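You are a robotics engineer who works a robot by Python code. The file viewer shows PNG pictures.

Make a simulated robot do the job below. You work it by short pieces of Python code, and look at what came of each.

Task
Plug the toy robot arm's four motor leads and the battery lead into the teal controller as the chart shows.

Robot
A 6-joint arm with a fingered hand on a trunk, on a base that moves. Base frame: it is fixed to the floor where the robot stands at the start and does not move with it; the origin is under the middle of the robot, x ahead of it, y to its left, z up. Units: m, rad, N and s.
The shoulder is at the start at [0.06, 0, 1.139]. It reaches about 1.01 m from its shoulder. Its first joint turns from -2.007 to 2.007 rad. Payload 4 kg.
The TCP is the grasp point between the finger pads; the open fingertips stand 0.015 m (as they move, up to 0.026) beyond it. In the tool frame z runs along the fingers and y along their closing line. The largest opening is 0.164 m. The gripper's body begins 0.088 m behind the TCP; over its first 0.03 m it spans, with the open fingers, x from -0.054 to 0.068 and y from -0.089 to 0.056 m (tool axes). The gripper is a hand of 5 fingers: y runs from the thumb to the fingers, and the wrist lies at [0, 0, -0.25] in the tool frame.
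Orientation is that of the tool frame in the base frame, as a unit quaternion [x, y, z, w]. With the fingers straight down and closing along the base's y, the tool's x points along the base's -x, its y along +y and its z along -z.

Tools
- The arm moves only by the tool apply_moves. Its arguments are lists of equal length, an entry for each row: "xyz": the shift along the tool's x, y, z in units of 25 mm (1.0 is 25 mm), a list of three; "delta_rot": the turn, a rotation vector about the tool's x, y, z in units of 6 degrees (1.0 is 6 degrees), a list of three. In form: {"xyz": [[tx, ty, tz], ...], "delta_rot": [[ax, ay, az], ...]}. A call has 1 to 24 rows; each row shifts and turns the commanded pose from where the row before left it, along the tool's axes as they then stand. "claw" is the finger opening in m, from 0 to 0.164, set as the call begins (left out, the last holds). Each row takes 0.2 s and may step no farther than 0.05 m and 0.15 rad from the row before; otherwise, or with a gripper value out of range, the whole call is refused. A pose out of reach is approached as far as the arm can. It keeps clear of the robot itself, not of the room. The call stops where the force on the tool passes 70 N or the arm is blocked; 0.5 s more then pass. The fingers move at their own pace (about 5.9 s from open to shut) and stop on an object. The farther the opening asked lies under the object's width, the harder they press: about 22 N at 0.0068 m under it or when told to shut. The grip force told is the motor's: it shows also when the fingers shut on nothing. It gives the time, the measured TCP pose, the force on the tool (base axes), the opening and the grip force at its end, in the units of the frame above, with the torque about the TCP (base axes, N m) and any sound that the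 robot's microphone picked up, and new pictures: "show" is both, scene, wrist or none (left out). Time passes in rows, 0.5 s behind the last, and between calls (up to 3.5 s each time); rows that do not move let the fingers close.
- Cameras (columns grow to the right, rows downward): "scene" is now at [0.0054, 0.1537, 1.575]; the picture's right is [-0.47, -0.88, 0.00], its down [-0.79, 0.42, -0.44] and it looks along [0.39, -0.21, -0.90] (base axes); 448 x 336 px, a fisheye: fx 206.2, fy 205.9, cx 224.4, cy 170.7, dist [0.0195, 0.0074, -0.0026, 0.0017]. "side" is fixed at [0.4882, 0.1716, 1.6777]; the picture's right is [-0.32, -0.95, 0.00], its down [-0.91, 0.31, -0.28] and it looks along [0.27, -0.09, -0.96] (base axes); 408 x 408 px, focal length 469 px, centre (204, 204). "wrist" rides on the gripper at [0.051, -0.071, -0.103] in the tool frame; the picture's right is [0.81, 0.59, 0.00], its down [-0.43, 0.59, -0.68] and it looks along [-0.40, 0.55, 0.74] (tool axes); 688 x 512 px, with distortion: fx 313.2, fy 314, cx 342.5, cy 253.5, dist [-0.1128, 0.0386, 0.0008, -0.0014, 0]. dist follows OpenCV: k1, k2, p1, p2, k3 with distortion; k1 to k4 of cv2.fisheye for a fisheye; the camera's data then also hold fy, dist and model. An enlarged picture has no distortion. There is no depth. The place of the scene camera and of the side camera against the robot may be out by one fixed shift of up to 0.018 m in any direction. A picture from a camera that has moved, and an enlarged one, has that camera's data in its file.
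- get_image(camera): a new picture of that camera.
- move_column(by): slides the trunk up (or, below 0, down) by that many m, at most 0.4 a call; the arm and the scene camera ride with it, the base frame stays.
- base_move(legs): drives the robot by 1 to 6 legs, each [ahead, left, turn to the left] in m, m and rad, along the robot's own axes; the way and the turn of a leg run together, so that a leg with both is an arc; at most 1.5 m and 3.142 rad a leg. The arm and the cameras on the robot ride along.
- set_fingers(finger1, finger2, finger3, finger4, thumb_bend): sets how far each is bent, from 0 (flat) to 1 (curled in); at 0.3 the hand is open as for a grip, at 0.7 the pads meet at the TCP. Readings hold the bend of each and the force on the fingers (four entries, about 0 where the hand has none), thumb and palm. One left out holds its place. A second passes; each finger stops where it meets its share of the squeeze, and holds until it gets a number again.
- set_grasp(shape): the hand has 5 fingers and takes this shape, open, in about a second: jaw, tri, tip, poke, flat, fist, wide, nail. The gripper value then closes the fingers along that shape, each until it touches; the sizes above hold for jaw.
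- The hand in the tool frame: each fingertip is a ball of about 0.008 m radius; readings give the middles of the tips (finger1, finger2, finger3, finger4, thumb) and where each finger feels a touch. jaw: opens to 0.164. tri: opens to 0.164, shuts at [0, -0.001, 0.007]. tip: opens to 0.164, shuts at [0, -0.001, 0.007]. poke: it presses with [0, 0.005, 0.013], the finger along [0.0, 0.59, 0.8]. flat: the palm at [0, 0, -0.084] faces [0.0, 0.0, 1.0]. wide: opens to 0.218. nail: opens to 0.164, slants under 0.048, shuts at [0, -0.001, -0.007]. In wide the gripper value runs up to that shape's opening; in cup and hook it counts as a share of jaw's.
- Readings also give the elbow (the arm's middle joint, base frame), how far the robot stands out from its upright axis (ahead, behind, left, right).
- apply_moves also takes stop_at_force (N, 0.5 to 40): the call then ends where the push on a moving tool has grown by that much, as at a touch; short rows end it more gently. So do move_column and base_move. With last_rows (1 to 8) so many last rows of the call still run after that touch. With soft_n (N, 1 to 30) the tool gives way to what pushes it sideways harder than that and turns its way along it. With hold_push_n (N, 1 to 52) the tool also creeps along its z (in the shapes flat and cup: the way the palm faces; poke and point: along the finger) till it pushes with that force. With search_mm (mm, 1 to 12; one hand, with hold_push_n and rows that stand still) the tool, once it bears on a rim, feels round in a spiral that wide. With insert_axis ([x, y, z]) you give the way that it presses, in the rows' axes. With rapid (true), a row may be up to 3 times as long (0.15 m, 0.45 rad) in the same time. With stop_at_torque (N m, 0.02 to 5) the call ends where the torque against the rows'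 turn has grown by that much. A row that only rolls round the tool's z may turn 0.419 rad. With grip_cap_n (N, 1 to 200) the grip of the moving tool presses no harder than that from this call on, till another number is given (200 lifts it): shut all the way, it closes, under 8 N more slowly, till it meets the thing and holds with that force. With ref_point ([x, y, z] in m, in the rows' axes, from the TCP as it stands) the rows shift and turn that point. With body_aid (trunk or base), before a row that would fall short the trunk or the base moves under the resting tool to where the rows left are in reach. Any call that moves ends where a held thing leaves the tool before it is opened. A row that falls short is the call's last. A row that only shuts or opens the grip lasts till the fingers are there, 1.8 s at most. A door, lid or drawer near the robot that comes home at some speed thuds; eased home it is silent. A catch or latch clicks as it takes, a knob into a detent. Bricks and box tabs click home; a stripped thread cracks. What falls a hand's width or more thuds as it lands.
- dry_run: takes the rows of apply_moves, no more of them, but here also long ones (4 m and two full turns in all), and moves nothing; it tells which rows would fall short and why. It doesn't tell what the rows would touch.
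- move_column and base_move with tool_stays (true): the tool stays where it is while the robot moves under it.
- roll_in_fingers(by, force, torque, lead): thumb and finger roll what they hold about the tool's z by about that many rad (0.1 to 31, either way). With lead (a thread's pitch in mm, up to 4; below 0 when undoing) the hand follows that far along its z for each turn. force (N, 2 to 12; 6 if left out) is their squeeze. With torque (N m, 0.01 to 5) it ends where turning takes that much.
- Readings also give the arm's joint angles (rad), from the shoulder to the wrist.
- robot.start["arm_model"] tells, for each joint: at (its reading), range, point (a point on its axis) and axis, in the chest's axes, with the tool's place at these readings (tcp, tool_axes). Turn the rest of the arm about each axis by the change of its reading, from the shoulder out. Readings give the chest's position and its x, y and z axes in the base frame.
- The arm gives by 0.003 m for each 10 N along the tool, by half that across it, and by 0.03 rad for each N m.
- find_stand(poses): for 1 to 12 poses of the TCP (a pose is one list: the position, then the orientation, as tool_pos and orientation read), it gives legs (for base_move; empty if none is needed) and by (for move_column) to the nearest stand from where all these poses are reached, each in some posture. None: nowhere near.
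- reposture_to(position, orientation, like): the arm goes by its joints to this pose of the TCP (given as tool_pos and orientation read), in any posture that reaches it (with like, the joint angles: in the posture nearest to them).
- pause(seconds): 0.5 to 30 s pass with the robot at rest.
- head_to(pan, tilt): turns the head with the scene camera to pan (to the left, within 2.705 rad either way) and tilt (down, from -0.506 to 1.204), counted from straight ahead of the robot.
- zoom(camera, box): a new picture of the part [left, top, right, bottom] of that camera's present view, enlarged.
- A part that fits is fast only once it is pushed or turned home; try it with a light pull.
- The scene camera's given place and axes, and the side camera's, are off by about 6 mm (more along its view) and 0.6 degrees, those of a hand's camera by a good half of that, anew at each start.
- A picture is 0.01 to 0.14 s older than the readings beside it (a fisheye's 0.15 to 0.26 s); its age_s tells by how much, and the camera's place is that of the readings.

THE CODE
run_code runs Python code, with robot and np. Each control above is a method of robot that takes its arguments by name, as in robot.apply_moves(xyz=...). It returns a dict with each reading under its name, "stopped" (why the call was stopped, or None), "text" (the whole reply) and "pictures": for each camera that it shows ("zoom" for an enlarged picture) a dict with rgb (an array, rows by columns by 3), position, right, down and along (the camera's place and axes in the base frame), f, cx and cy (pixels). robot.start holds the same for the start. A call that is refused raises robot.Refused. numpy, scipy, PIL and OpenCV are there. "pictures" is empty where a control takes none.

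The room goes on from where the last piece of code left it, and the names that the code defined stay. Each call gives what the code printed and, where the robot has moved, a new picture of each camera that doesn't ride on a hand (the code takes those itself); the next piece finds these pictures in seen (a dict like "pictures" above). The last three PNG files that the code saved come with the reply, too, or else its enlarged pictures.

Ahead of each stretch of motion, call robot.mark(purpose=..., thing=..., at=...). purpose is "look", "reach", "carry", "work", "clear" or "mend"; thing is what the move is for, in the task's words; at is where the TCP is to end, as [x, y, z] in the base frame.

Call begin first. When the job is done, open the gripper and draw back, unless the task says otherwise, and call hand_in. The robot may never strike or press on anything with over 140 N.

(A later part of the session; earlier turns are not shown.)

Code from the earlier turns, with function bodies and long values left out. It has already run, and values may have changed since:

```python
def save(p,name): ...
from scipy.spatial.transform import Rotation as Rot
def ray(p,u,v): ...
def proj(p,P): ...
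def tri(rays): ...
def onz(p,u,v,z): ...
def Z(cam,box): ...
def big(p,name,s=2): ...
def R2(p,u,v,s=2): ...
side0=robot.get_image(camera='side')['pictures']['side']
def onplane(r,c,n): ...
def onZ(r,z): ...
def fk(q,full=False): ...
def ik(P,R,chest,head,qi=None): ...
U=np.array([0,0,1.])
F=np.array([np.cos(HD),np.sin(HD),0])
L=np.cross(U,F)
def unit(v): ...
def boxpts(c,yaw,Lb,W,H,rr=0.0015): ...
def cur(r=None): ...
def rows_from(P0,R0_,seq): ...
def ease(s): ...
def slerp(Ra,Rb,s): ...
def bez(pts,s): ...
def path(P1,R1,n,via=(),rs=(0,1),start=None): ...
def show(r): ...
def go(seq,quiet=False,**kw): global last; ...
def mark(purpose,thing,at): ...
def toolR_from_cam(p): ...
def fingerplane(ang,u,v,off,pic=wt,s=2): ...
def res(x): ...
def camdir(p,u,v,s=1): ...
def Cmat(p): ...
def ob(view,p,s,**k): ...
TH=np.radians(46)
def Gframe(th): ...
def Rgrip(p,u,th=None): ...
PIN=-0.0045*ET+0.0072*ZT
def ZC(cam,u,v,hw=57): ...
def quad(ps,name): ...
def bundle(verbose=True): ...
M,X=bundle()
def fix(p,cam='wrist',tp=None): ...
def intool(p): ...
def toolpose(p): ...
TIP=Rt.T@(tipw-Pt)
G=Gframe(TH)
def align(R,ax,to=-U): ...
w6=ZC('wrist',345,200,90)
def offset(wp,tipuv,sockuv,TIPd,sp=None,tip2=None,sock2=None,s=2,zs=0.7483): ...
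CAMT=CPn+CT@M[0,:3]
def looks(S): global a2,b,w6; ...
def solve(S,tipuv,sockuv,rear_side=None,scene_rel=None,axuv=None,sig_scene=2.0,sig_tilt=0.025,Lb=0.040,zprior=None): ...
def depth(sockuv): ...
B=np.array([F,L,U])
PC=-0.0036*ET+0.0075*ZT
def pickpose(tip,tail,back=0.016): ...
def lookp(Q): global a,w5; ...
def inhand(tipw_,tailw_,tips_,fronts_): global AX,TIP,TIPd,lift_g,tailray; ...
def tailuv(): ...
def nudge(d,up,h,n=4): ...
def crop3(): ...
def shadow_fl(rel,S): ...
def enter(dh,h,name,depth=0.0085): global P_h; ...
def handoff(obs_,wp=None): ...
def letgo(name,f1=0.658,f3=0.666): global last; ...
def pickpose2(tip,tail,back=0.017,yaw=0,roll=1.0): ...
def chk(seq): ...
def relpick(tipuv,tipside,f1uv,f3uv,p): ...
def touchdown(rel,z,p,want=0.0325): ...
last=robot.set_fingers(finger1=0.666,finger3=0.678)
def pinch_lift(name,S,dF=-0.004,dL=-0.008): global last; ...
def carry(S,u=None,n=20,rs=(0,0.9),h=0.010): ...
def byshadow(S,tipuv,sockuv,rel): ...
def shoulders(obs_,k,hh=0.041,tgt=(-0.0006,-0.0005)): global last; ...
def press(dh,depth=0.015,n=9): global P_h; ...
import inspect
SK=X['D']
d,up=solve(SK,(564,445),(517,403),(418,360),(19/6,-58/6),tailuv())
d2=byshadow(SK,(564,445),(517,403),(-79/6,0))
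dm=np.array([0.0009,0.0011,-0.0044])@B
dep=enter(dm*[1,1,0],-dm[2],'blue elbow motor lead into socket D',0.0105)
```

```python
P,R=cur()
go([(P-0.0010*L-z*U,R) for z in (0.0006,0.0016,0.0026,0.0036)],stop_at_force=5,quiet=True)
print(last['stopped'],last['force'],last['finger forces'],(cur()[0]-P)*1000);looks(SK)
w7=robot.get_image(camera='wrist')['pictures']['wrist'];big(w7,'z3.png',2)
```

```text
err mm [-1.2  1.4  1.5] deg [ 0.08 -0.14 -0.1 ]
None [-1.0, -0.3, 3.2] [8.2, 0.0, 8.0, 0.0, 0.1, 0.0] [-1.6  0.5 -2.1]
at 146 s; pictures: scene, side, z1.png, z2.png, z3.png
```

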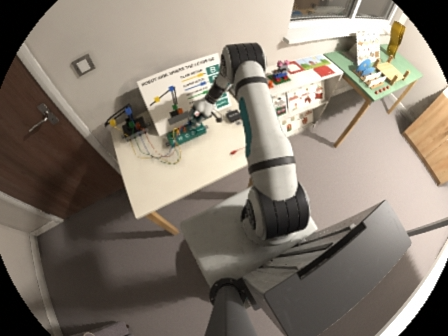

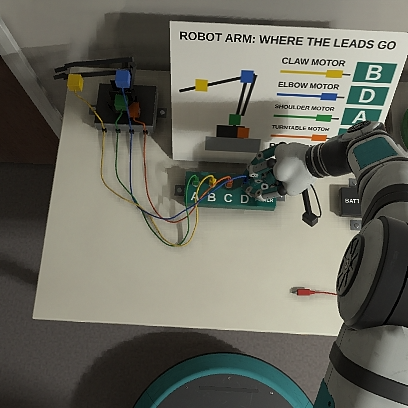

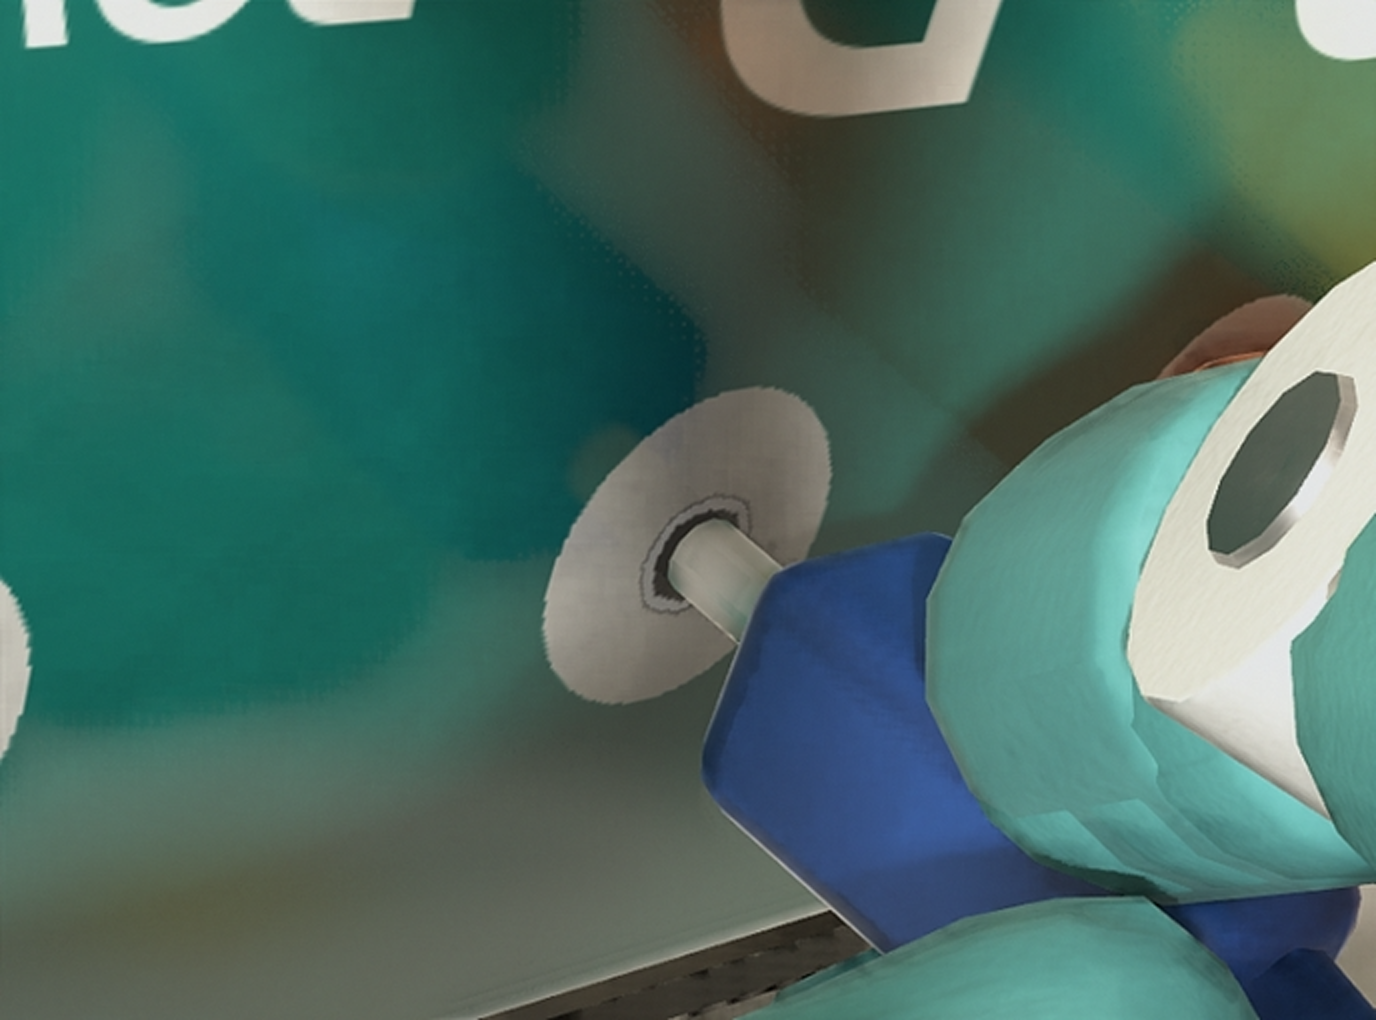

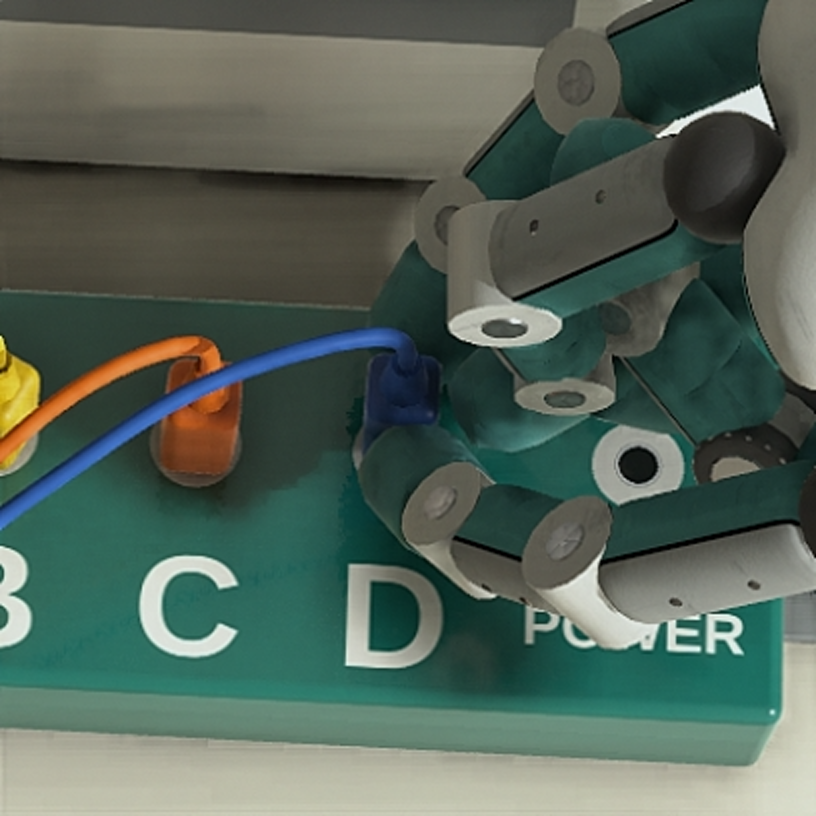

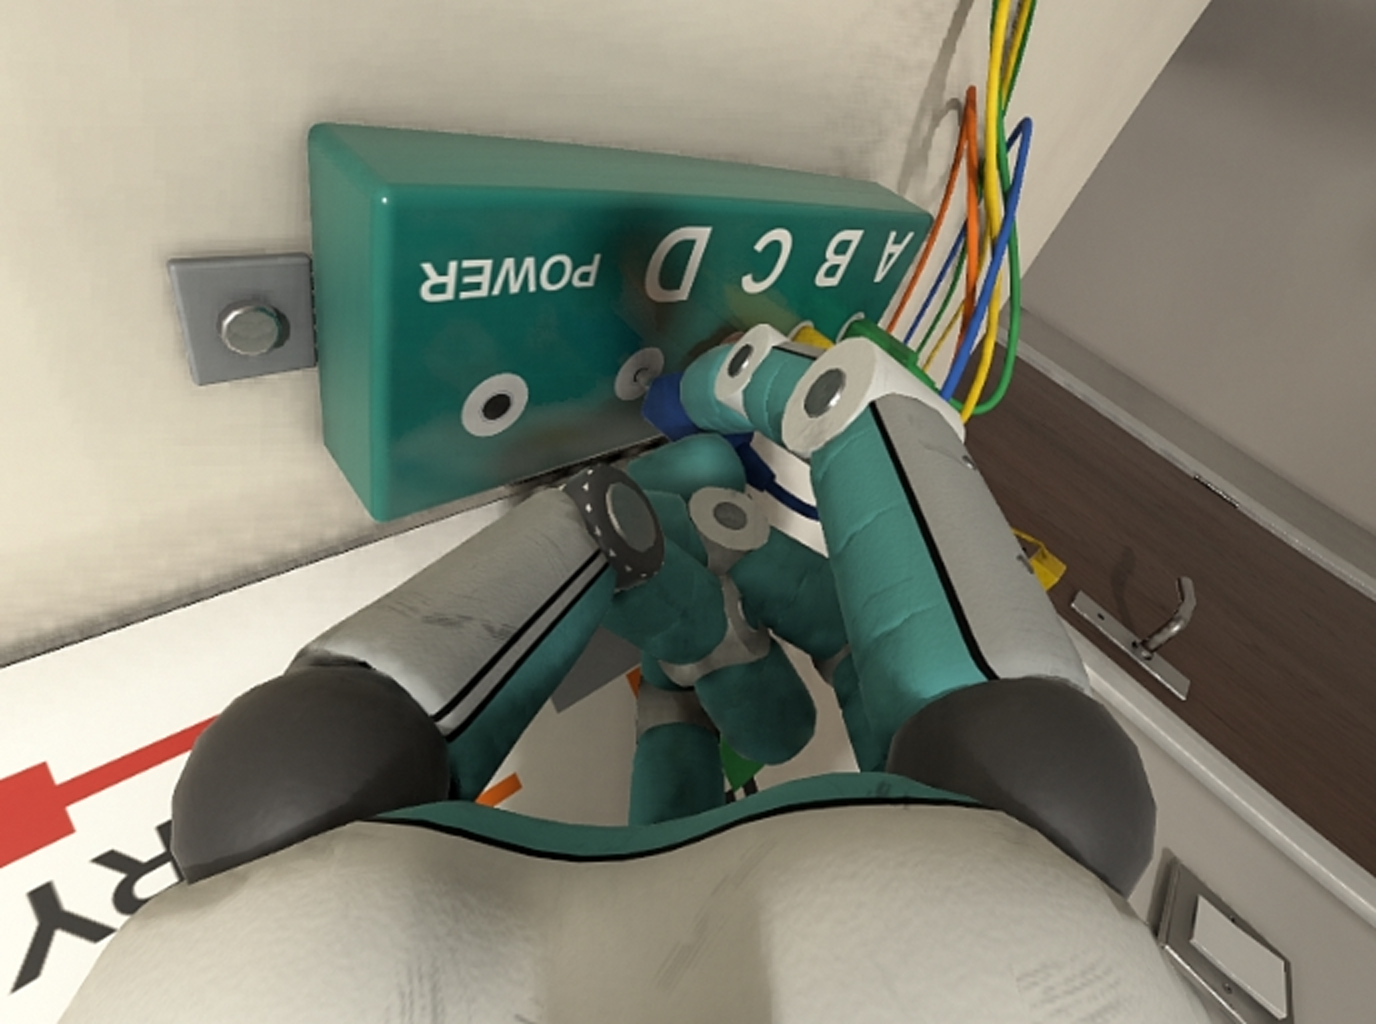

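```python
def conv(src,dst,uv):
    o,dd=R2(intool(src),*uv);return proj(intool(dst),o+0.15*dd)[0]*2+0.5
print(conv(w7,w6,(639,374)))
uvP=conv(w7,w6,(495,404));print(uvP, B@handoff({'D':(696,553),'P':uvP})*1000)
```

```text
[683.4789 545.5538]
[-170.2115  717.0005] [ 1.9916 -1.7342 -2.7717]
at 146 s; pictures: none, as the robot has not moved
```

```python
shoulders({'D':(696,553),'P':uvP+np.array([4,2])},'D')
```

```text
[ 1.7366 -2.0292 -2.5557] [ 1.8309 -3.2483 22.8445]
[0.3, -0.1, -0.2] [0.0, 0.0, 0.0, 0.0, 0.0, 0.1]
[-2.4309  2.7483 18.1555]
err mm [-2.3 -0.5 -0.3] deg [0. 0. 0.]
[0.3, -0.7, -0.3] [0.0, 0.0, 0.2, 0.0, 0.0, 0.0] [[ 0.0026 -0.0078 -0.0104]
 [ 0.0032 -0.0063  0.0103]]
at 149 s; pictures: scene, side, z1.png, z2.png, z3.png
```

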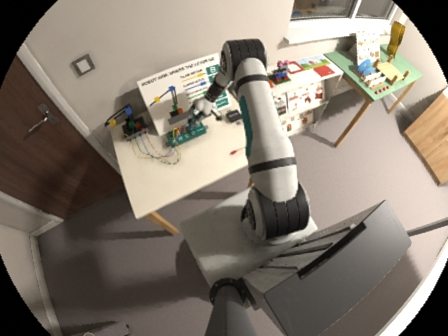

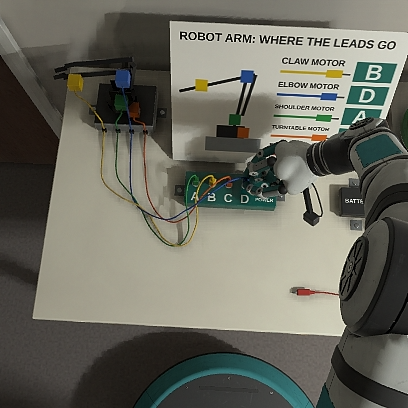

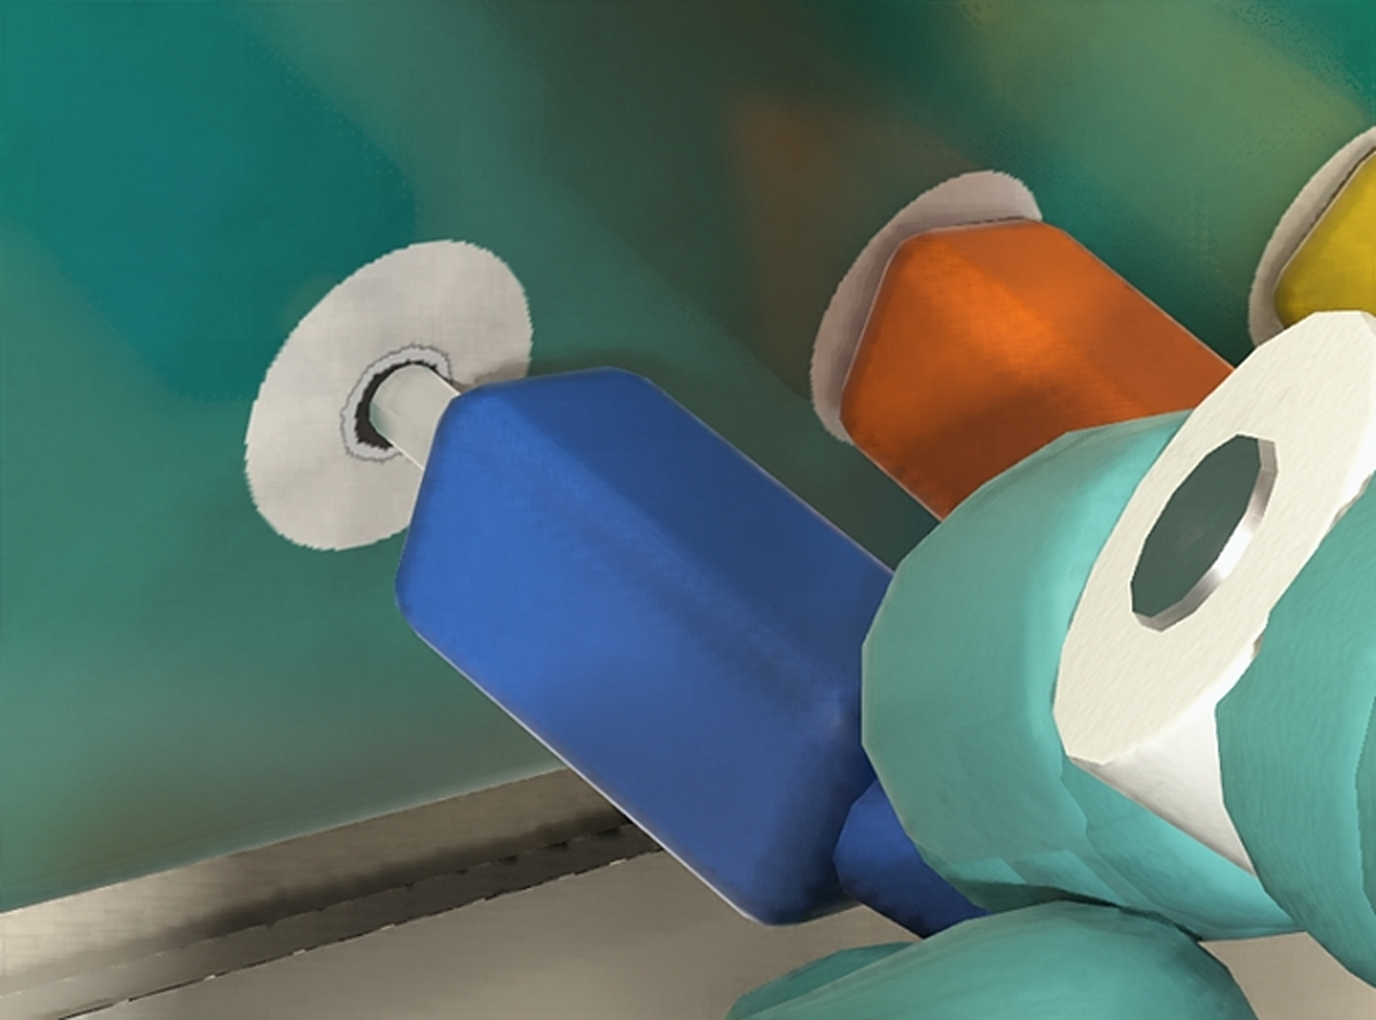

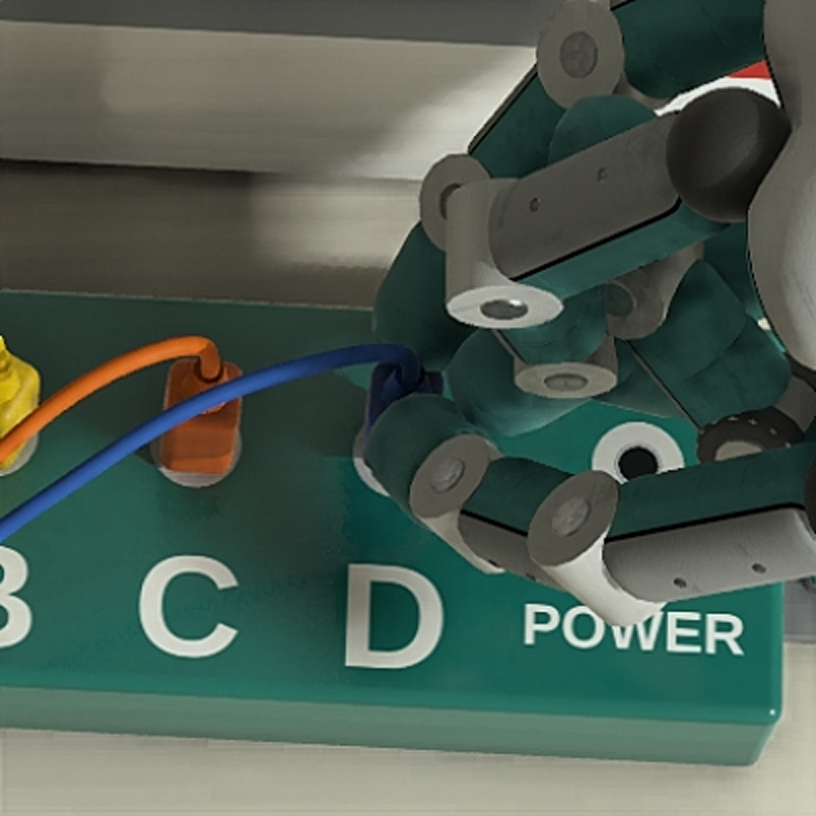

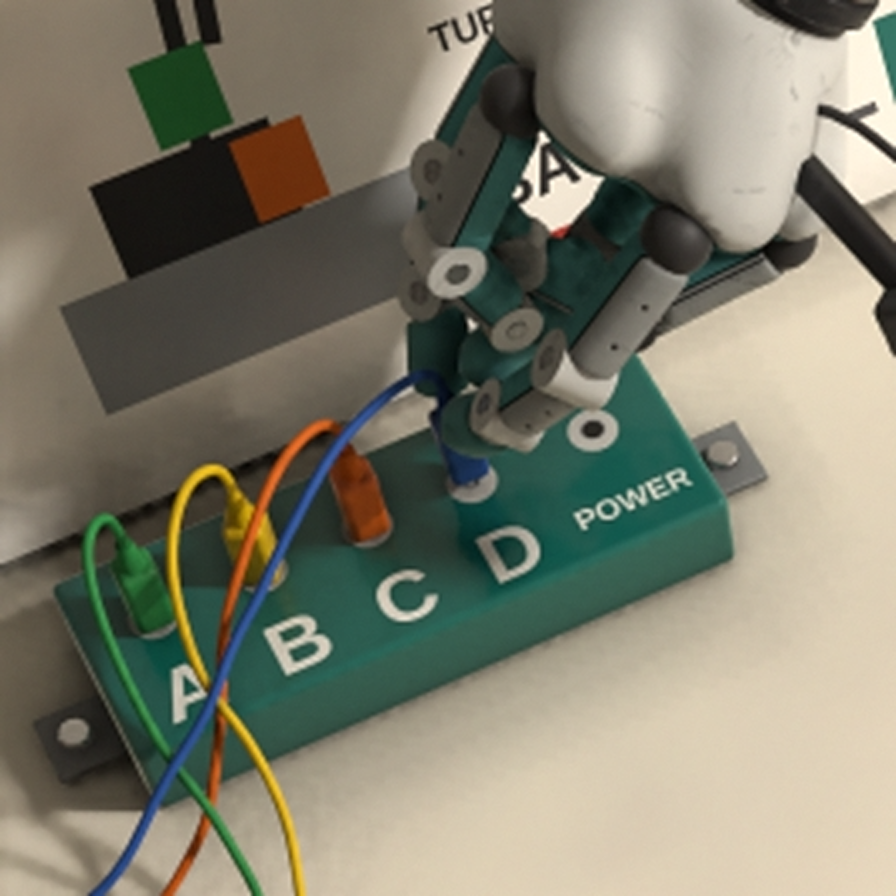

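```python
press(-0.0008*L,0.0153);looks(SK)
```

```text
clock: 151.5
tool_pos: [0.7612, -0.0205, 0.7842]
orientation: [0.452, 0.812, 0.367, -0.048]
force: [0.0, 0.5, 12.7]
wrist_torque: [0.05, -0.03, 0.0]
gripper_width: 0.0507
gripper_force: 7.3
bend: [0.69, 0.91, 0.68, 0.81, 1.0]
finger forces: [6.7, 0.0, 7.9, 0.1, 0.0, 0.1]
fingertips: [[0.0091, -0.0044, 0.0075], [-0.0079, -0.0107, -0.0312], [-0.0067, 0.0086, 0.0081], [0.0059, 0.0017, -0.0102], [-0.0001, 0.0316, -0.0479]]
touch: [[0.0063, -0.0026, 0.0072], -, [-0.005, 0.0027, 0.0101], -, -]
joint angles: [0.286, 1.103, 0.0, 1.384, 0.827, 1.103, -1.796]
joints allow a turn about the tool's z of: [4.712, -1.222]
heard: snap
err mm [ 2.4 -1.6  5.1] deg [ 0.27 -0.24 -0.11]
down [  2.1  -2.3 -10.2]
at 152 s; pictures: scene, side, z1.png, z2.png, z3.png
```

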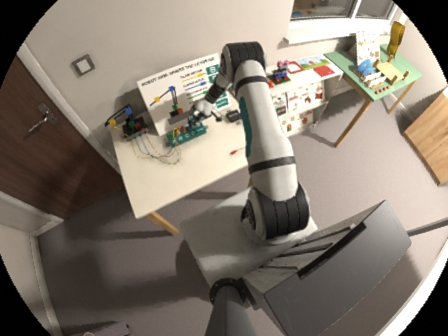

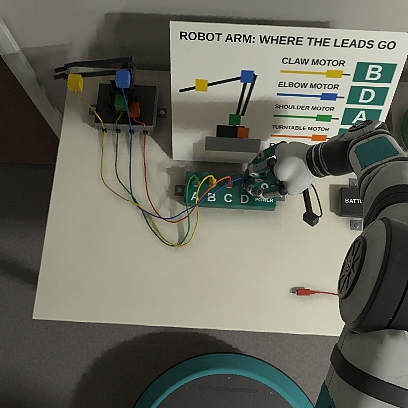

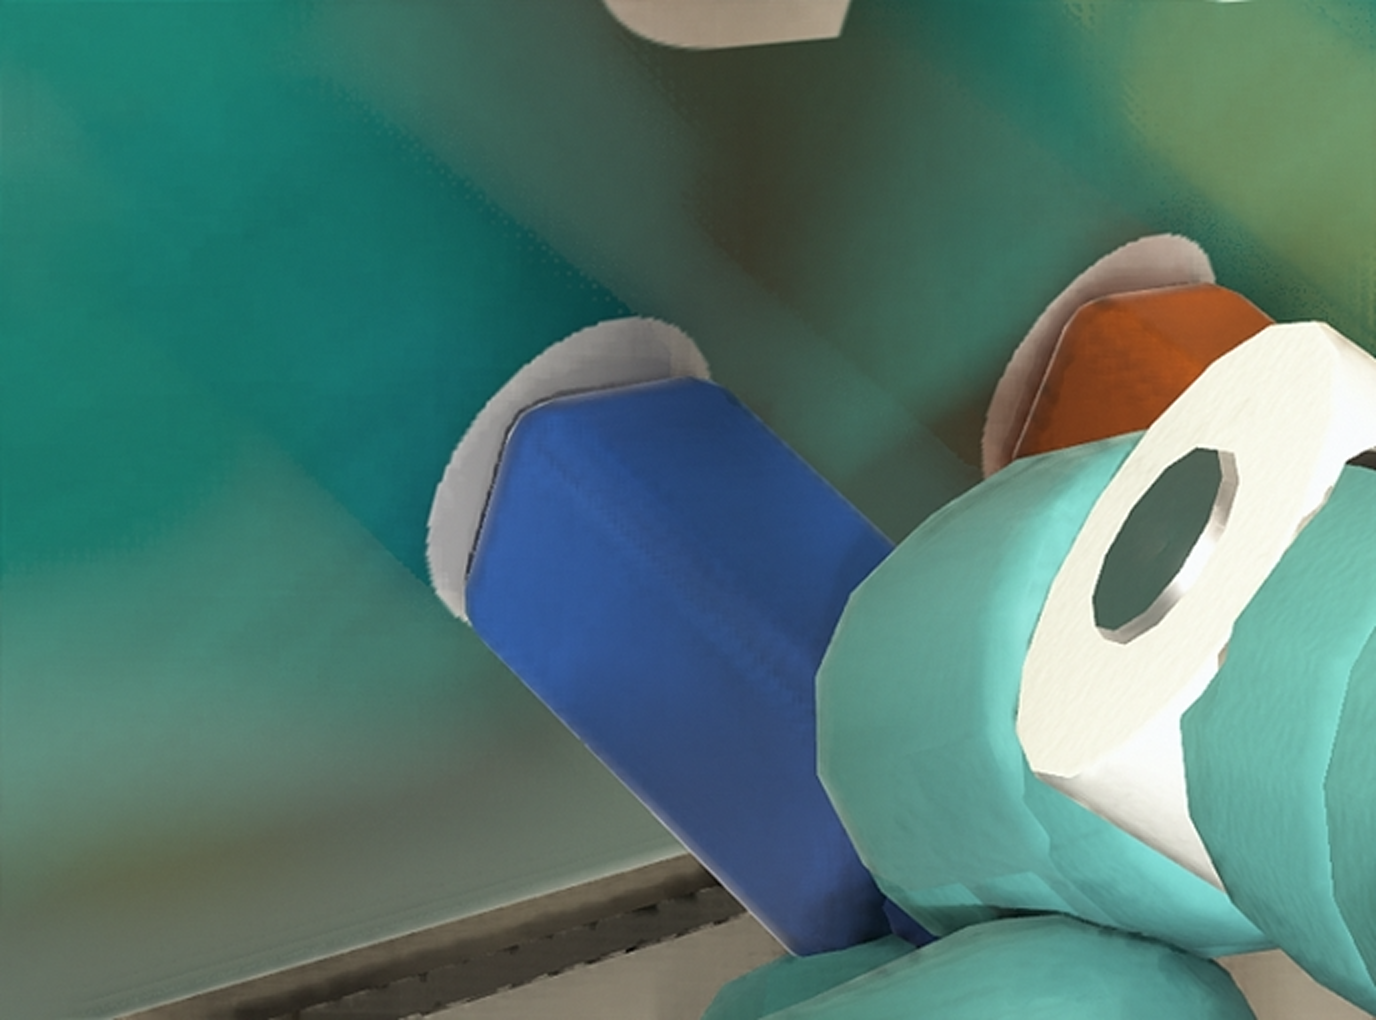

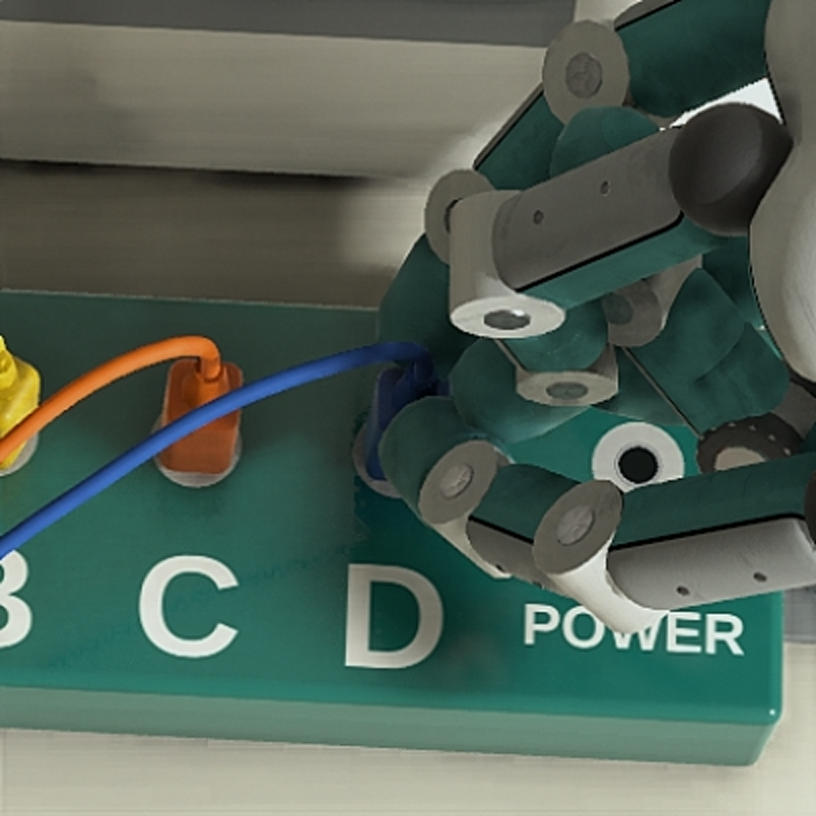

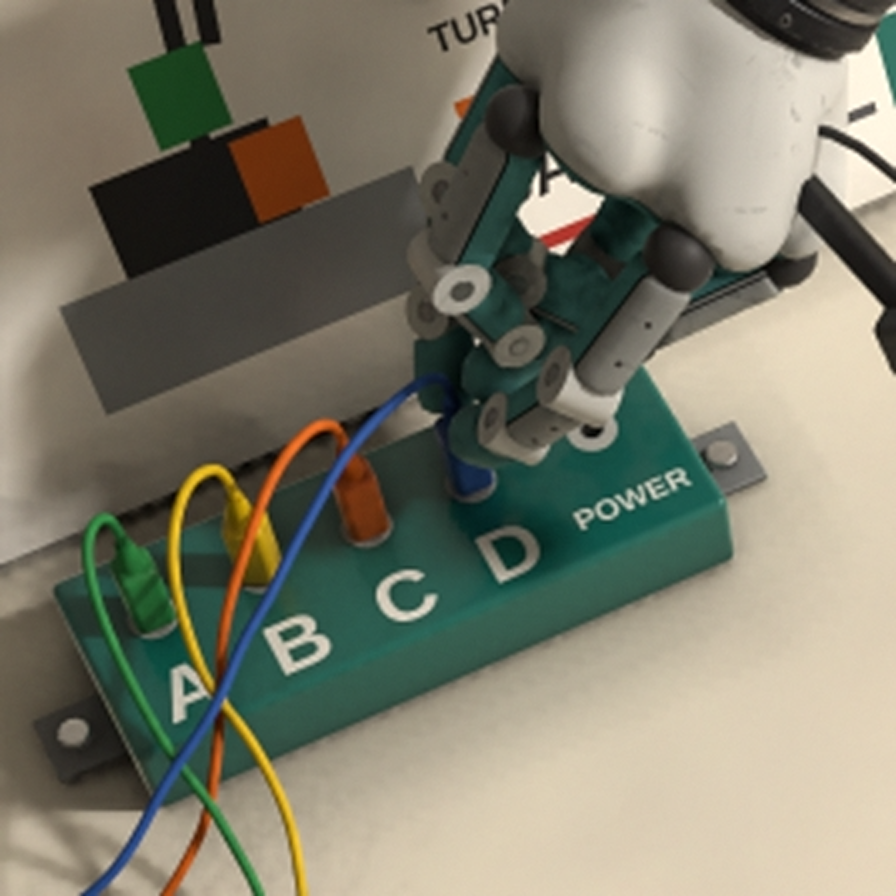

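```python
print(G,PIN,PC,TH,CAMT)
print(robot.start['arm_model'])
Pk,Rk,pk=pickpose2(X['rtip'],X['rtail'],yaw=0.5,roll=1.5)
print(B@Pk,B@Rk,B@pk, 'cam',B@(Pk+Rk@CAMT),'wrist',B@(Pk+Rk@np.array([0,0,-.25])))
P,R=cur();print(B@P,B@R,np.degrees(B@Rot.from_matrix(Rk@R.T).as_rotvec()))
sc=robot.get_image(camera='scene')['pictures']['scene'];u,v=proj(fix(sc,'scene'),X['rtail'])[0];big(ZC('scene',u,v,30),'z1.png',2)
u,v=proj(fix(side0,'side'),0.5*(X['rtail']+X['rtip']))[0];a=ZC('side',u,v,35);big(a,'z2.png',2);print(proj(fix(a,'side'),[X['rtip'],X['rtail']])*2)
```

```text
[[-0.4083 -0.4228 -0.809 ]
 [-0.562  -0.582   0.5878]
 [ 0.7193 -0.6947  0.    ]] [0.0026 0.0036 0.0072] [0.0021 0.0029 0.0075] 0.8028514559173916 [ 0.0507 -0.0679 -0.1064]
{'at': [-0.43022, 0.11659, 0.0, 2.03121, 0.00035, 0.99362, -1.14092], 'range': [[-1.95477, 1.95477], [-0.31416, 2.70526], [0.0, 0.0], [0.03491, 2.56563], [-2.86234, 2.86234], [-1.41372, 1.41372], [-3.00197, 3.00197]], 'point': [[0.0591, -0.0014, -0.0996], [0.059, -0.0016, 0.0004], [0.0701, 0.0034, 0.1055], [0.1312, 0.0312, 0.3463], [0.2491, 0.0853, 0.3086], [0.4586, 0.1816, 0.1589], [0.4587, 0.1817, 0.0889]], 'axis': [[0.0009, 0.0014, -1.0], [-0.417, 0.9089, 0.0009], [0.0, 0.0, 0.0], [-0.417, 0.9089, 0.0009], [0.7622, 0.3503, -0.5444], [-0.4169, 0.909, 0.0012], [0.0009, 0.0017, -1.0]], 'slides': [False, False, False, False, False, False, False], 'tcp': [0.4588, 0.182, -0.0911], 'tool_axes': [[-1.0, -0.0001, -0.0009], [-0.0001, 1.0, 0.0017], [0.0009, 0.0017, -1.0]]}
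[0.5029 0.1446 0.7367] [[ 0.8413 -0.5401 -0.022 ]
 [-0.3619 -0.5931  0.7192]
 [-0.4015 -0.5971 -0.6944]] [-0.0471  0.9989  0.    ] cam [0.5845 0.09   0.8308] wrist [ 0.5084 -0.0352  0.9103]
[0.7135 0.2661 0.7842] [[-0.8059  0.592  -0.0042]
 [ 0.4276  0.587   0.6875]
 [ 0.4095  0.5523 -0.7262]] [  -2.1839  124.1206 -125.2758]
[[281.2909 409.6981]
 [551.5891 409.6767]]
at 152 s; pictures: z1.png, z2.png
```

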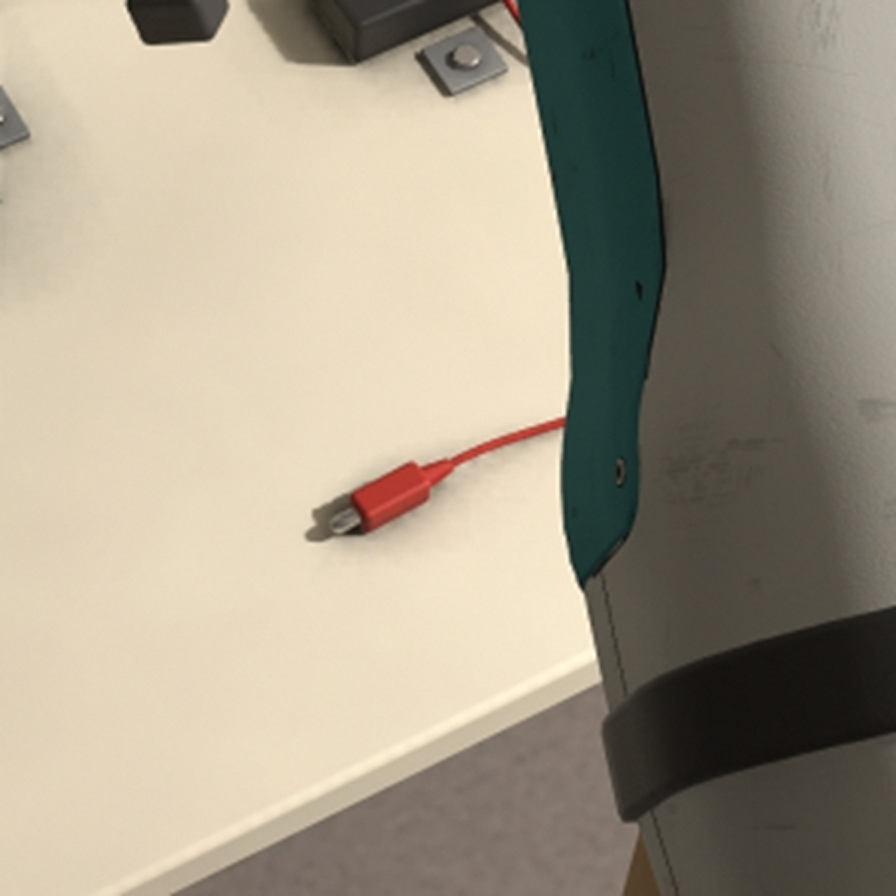

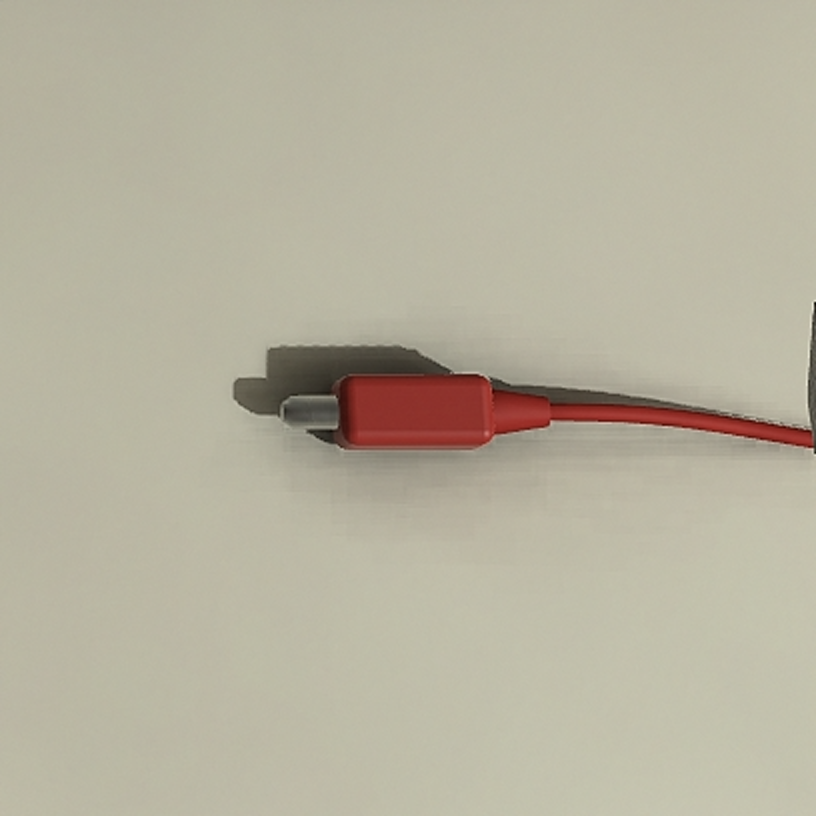

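```python
ch=np.array([0.1691,0.2265,1.1375]);hd=-0.3935
qn=np.delete(np.array(last['joint angles']),2)
P,R=cur();Ph=Pk+0.016*U-0.002*pk
P1=P+0.0085*U
seq=path(Ph,Rk,24,via=[P1+0.025*U-0.06*L,P1+0.04*U-0.07*L-0.11*F,Ph+0.045*U],rs=(0.12,0.97),start=(P1,R))
q=qn
for p_,r_ in seq[1::2]:
    q,e=ik(p_,r_,ch,hd,q);print(q.round(2),round(e,4),(B@p_).round(3),'cam',(B@(p_+r_@CAMT)).round(3))
qp=q
for k in (0.3,0.5,0.8):
    u=unit(-F-k*L);Ri=Rgrip(-U,u);Pi=X['P']+0.012*U-Ri@TIP
    q=qp;print(k,np.degrees(Rot.from_matrix(Ri@Rk.T).magnitude()))
    for p_,r_ in path(Pi,Ri,24,via=[Pk+0.07*U,Pi+0.025*U-0.06*F],start=(Pk,Rk))[2::3]:
        q,e=ik(p_,r_,ch,hd,q);print(q.round(2),round(e,4),(B@p_).round(3),'cam',(B@(p_+r_@CAMT)).round(3))
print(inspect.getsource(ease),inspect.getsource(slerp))
```

```text
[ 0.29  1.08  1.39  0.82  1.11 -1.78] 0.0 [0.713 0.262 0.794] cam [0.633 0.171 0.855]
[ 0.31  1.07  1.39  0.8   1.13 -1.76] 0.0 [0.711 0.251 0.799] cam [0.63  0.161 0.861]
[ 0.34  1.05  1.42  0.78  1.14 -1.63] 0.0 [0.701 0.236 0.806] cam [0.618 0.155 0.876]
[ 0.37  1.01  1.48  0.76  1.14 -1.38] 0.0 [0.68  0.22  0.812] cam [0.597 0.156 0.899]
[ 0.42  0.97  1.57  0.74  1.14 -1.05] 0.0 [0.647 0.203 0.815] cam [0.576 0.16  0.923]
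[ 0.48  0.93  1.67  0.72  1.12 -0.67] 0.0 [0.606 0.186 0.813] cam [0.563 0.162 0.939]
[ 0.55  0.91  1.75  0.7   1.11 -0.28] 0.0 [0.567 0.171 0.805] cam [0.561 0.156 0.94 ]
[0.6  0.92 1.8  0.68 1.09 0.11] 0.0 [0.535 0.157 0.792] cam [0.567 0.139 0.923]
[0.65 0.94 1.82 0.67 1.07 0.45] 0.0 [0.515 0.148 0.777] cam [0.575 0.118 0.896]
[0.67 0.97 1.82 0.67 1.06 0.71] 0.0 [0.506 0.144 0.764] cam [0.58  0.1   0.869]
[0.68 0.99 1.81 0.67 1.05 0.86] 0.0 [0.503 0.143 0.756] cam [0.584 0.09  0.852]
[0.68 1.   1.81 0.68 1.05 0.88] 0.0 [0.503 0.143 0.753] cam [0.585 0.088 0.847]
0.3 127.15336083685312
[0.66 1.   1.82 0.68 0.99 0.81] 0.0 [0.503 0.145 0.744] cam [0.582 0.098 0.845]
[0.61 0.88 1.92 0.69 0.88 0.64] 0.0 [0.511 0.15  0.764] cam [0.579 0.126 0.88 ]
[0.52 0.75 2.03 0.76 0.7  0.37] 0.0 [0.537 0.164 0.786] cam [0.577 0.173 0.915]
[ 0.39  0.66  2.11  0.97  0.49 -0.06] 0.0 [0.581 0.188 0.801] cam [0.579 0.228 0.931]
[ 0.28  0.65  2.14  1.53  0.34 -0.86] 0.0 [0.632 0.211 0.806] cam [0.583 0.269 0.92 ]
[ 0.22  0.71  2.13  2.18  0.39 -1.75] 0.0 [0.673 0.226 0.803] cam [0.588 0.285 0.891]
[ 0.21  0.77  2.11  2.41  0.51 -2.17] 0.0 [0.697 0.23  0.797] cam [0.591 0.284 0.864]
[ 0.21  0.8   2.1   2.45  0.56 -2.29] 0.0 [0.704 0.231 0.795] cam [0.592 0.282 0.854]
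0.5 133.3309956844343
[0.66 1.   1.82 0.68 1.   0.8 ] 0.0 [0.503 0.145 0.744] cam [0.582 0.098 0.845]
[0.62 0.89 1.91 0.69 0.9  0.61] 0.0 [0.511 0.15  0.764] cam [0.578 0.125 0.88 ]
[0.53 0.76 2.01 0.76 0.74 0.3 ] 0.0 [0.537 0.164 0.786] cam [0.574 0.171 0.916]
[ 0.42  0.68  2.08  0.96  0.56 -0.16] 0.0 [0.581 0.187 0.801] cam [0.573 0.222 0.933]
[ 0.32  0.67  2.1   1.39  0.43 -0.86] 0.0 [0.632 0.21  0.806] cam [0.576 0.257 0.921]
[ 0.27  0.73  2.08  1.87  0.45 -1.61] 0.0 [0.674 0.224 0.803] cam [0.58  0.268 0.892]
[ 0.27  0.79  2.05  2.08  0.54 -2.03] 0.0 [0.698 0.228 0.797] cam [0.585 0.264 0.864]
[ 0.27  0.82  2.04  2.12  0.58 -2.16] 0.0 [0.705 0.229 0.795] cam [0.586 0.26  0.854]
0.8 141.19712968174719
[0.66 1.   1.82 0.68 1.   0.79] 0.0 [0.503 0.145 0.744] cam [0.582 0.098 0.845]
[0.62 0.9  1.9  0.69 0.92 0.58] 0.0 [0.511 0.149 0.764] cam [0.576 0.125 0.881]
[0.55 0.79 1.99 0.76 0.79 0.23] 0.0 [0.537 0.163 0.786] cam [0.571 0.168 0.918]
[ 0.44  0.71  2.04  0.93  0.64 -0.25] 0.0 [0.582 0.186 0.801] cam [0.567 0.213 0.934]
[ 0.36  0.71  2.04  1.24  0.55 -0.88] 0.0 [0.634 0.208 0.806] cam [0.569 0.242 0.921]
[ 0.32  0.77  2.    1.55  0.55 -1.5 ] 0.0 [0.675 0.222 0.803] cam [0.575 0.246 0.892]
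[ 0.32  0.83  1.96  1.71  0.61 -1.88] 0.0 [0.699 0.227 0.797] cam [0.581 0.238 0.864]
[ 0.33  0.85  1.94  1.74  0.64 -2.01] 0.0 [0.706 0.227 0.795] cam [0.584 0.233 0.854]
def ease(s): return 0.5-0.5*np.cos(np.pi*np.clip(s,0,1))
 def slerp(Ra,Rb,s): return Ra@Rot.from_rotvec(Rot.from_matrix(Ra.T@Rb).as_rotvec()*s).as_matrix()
at 152 s; pictures: none, as the robot has not moved
```

```python
letgo('blue elbow motor lead',0.665,0.672)
P,R=cur()
go([(P+s*(0.016*U-0.022*L),R) for s in (0.2,0.55,1.0)],quiet=True);print(last['force'],last['finger forces'])
def trap(n,r=3):
    v=np.minimum(1,np.minimum(np.arange(1,n+1),np.arange(n,0,-1))/(r+0.5));return np.cumsum(v)/v.sum()
P,R=cur()
mark('reach','red battery lead',Pk)
seq=[(bez([P,P+0.015*U-0.03*L-0.02*F,P+0.025*U-0.05*L-0.11*F,Ph+0.045*U,Ph],ease((i+1)/24)),slerp(R,Rk,s)) for i,s in enumerate(trap(24))]
chk(seq);print(Rot.from_matrix(R.T@Rk).as_rotvec())
```

```text
err mm [ 0.2  0.4 -5.7] deg [-0.18  0.38  0.01]
[0.1, -0.4, -0.4] [0.0, 0.0, 0.0, 0.0, 0.1, 0.0]
[0.0, 0.0, 0.5] [0.0, 0.0, 0.0, 0.0, 0.0, 0.1] [[ 0.0009 -0.0086 -0.0153]
 [ 0.0019 -0.0068  0.0126]]
err mm [-0.6 -3.  -1.3] deg [ 0.05 -0.19  0.05]
[0.3, 1.0, 0.2] [0.0, 0.0, 0.1, 0.0, 0.0, 0.0]
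every row is in reach max rot 0.14360027988662458 max step 0.020990466739410237
[0.0619 0.0478 3.0762]
at 155 s; pictures: scene, side
```

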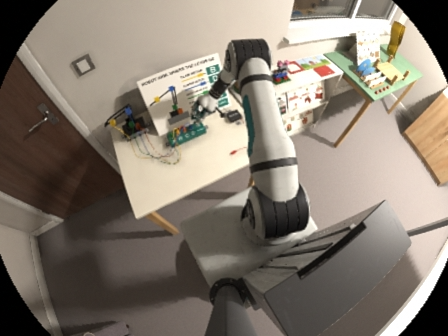

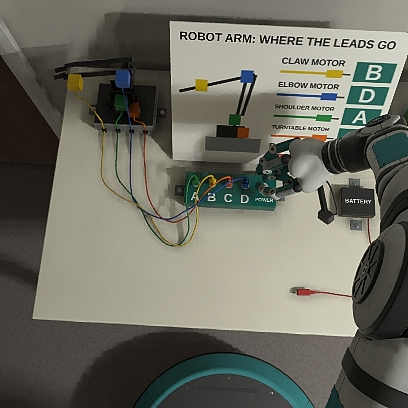

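```python
go(seq);lookp(0.5*(X['rtip']+X['rtail'])+0.005*U)
```

```text
clock: 160.0
tool_pos: [0.5197, -0.0533, 0.7529]
orientation: [0.816, -0.422, -0.048, -0.391]
force: [0.2, 0.2, 0.1]
wrist_torque: [0.0, 0.01, 0.0]
gripper_width: 0.0534
gripper_force: 0.1
bend: [0.66, 0.91, 0.67, 0.81, 1.0]
finger forces: [0.0, 0.0, 0.0, 0.1, 0.0, 0.0]
fingertips: [[0.0157, -0.0045, 0.0066], [-0.0079, -0.0107, -0.0312], [-0.0081, 0.0103, 0.0061], [0.0062, 0.0012, -0.0103], [0.0002, 0.0305, -0.0488]]
joint angles: [0.674, 1.0, 0.0, 1.815, 0.684, 1.045, 0.885]
joints allow a turn about the tool's z of: [2.094, -3.84]
err mm [-0.1  2.9  0.2] deg [ 0.48  0.15 -0.4 ]
at 160 s; pictures: scene, side, z1.png, z2.png
```

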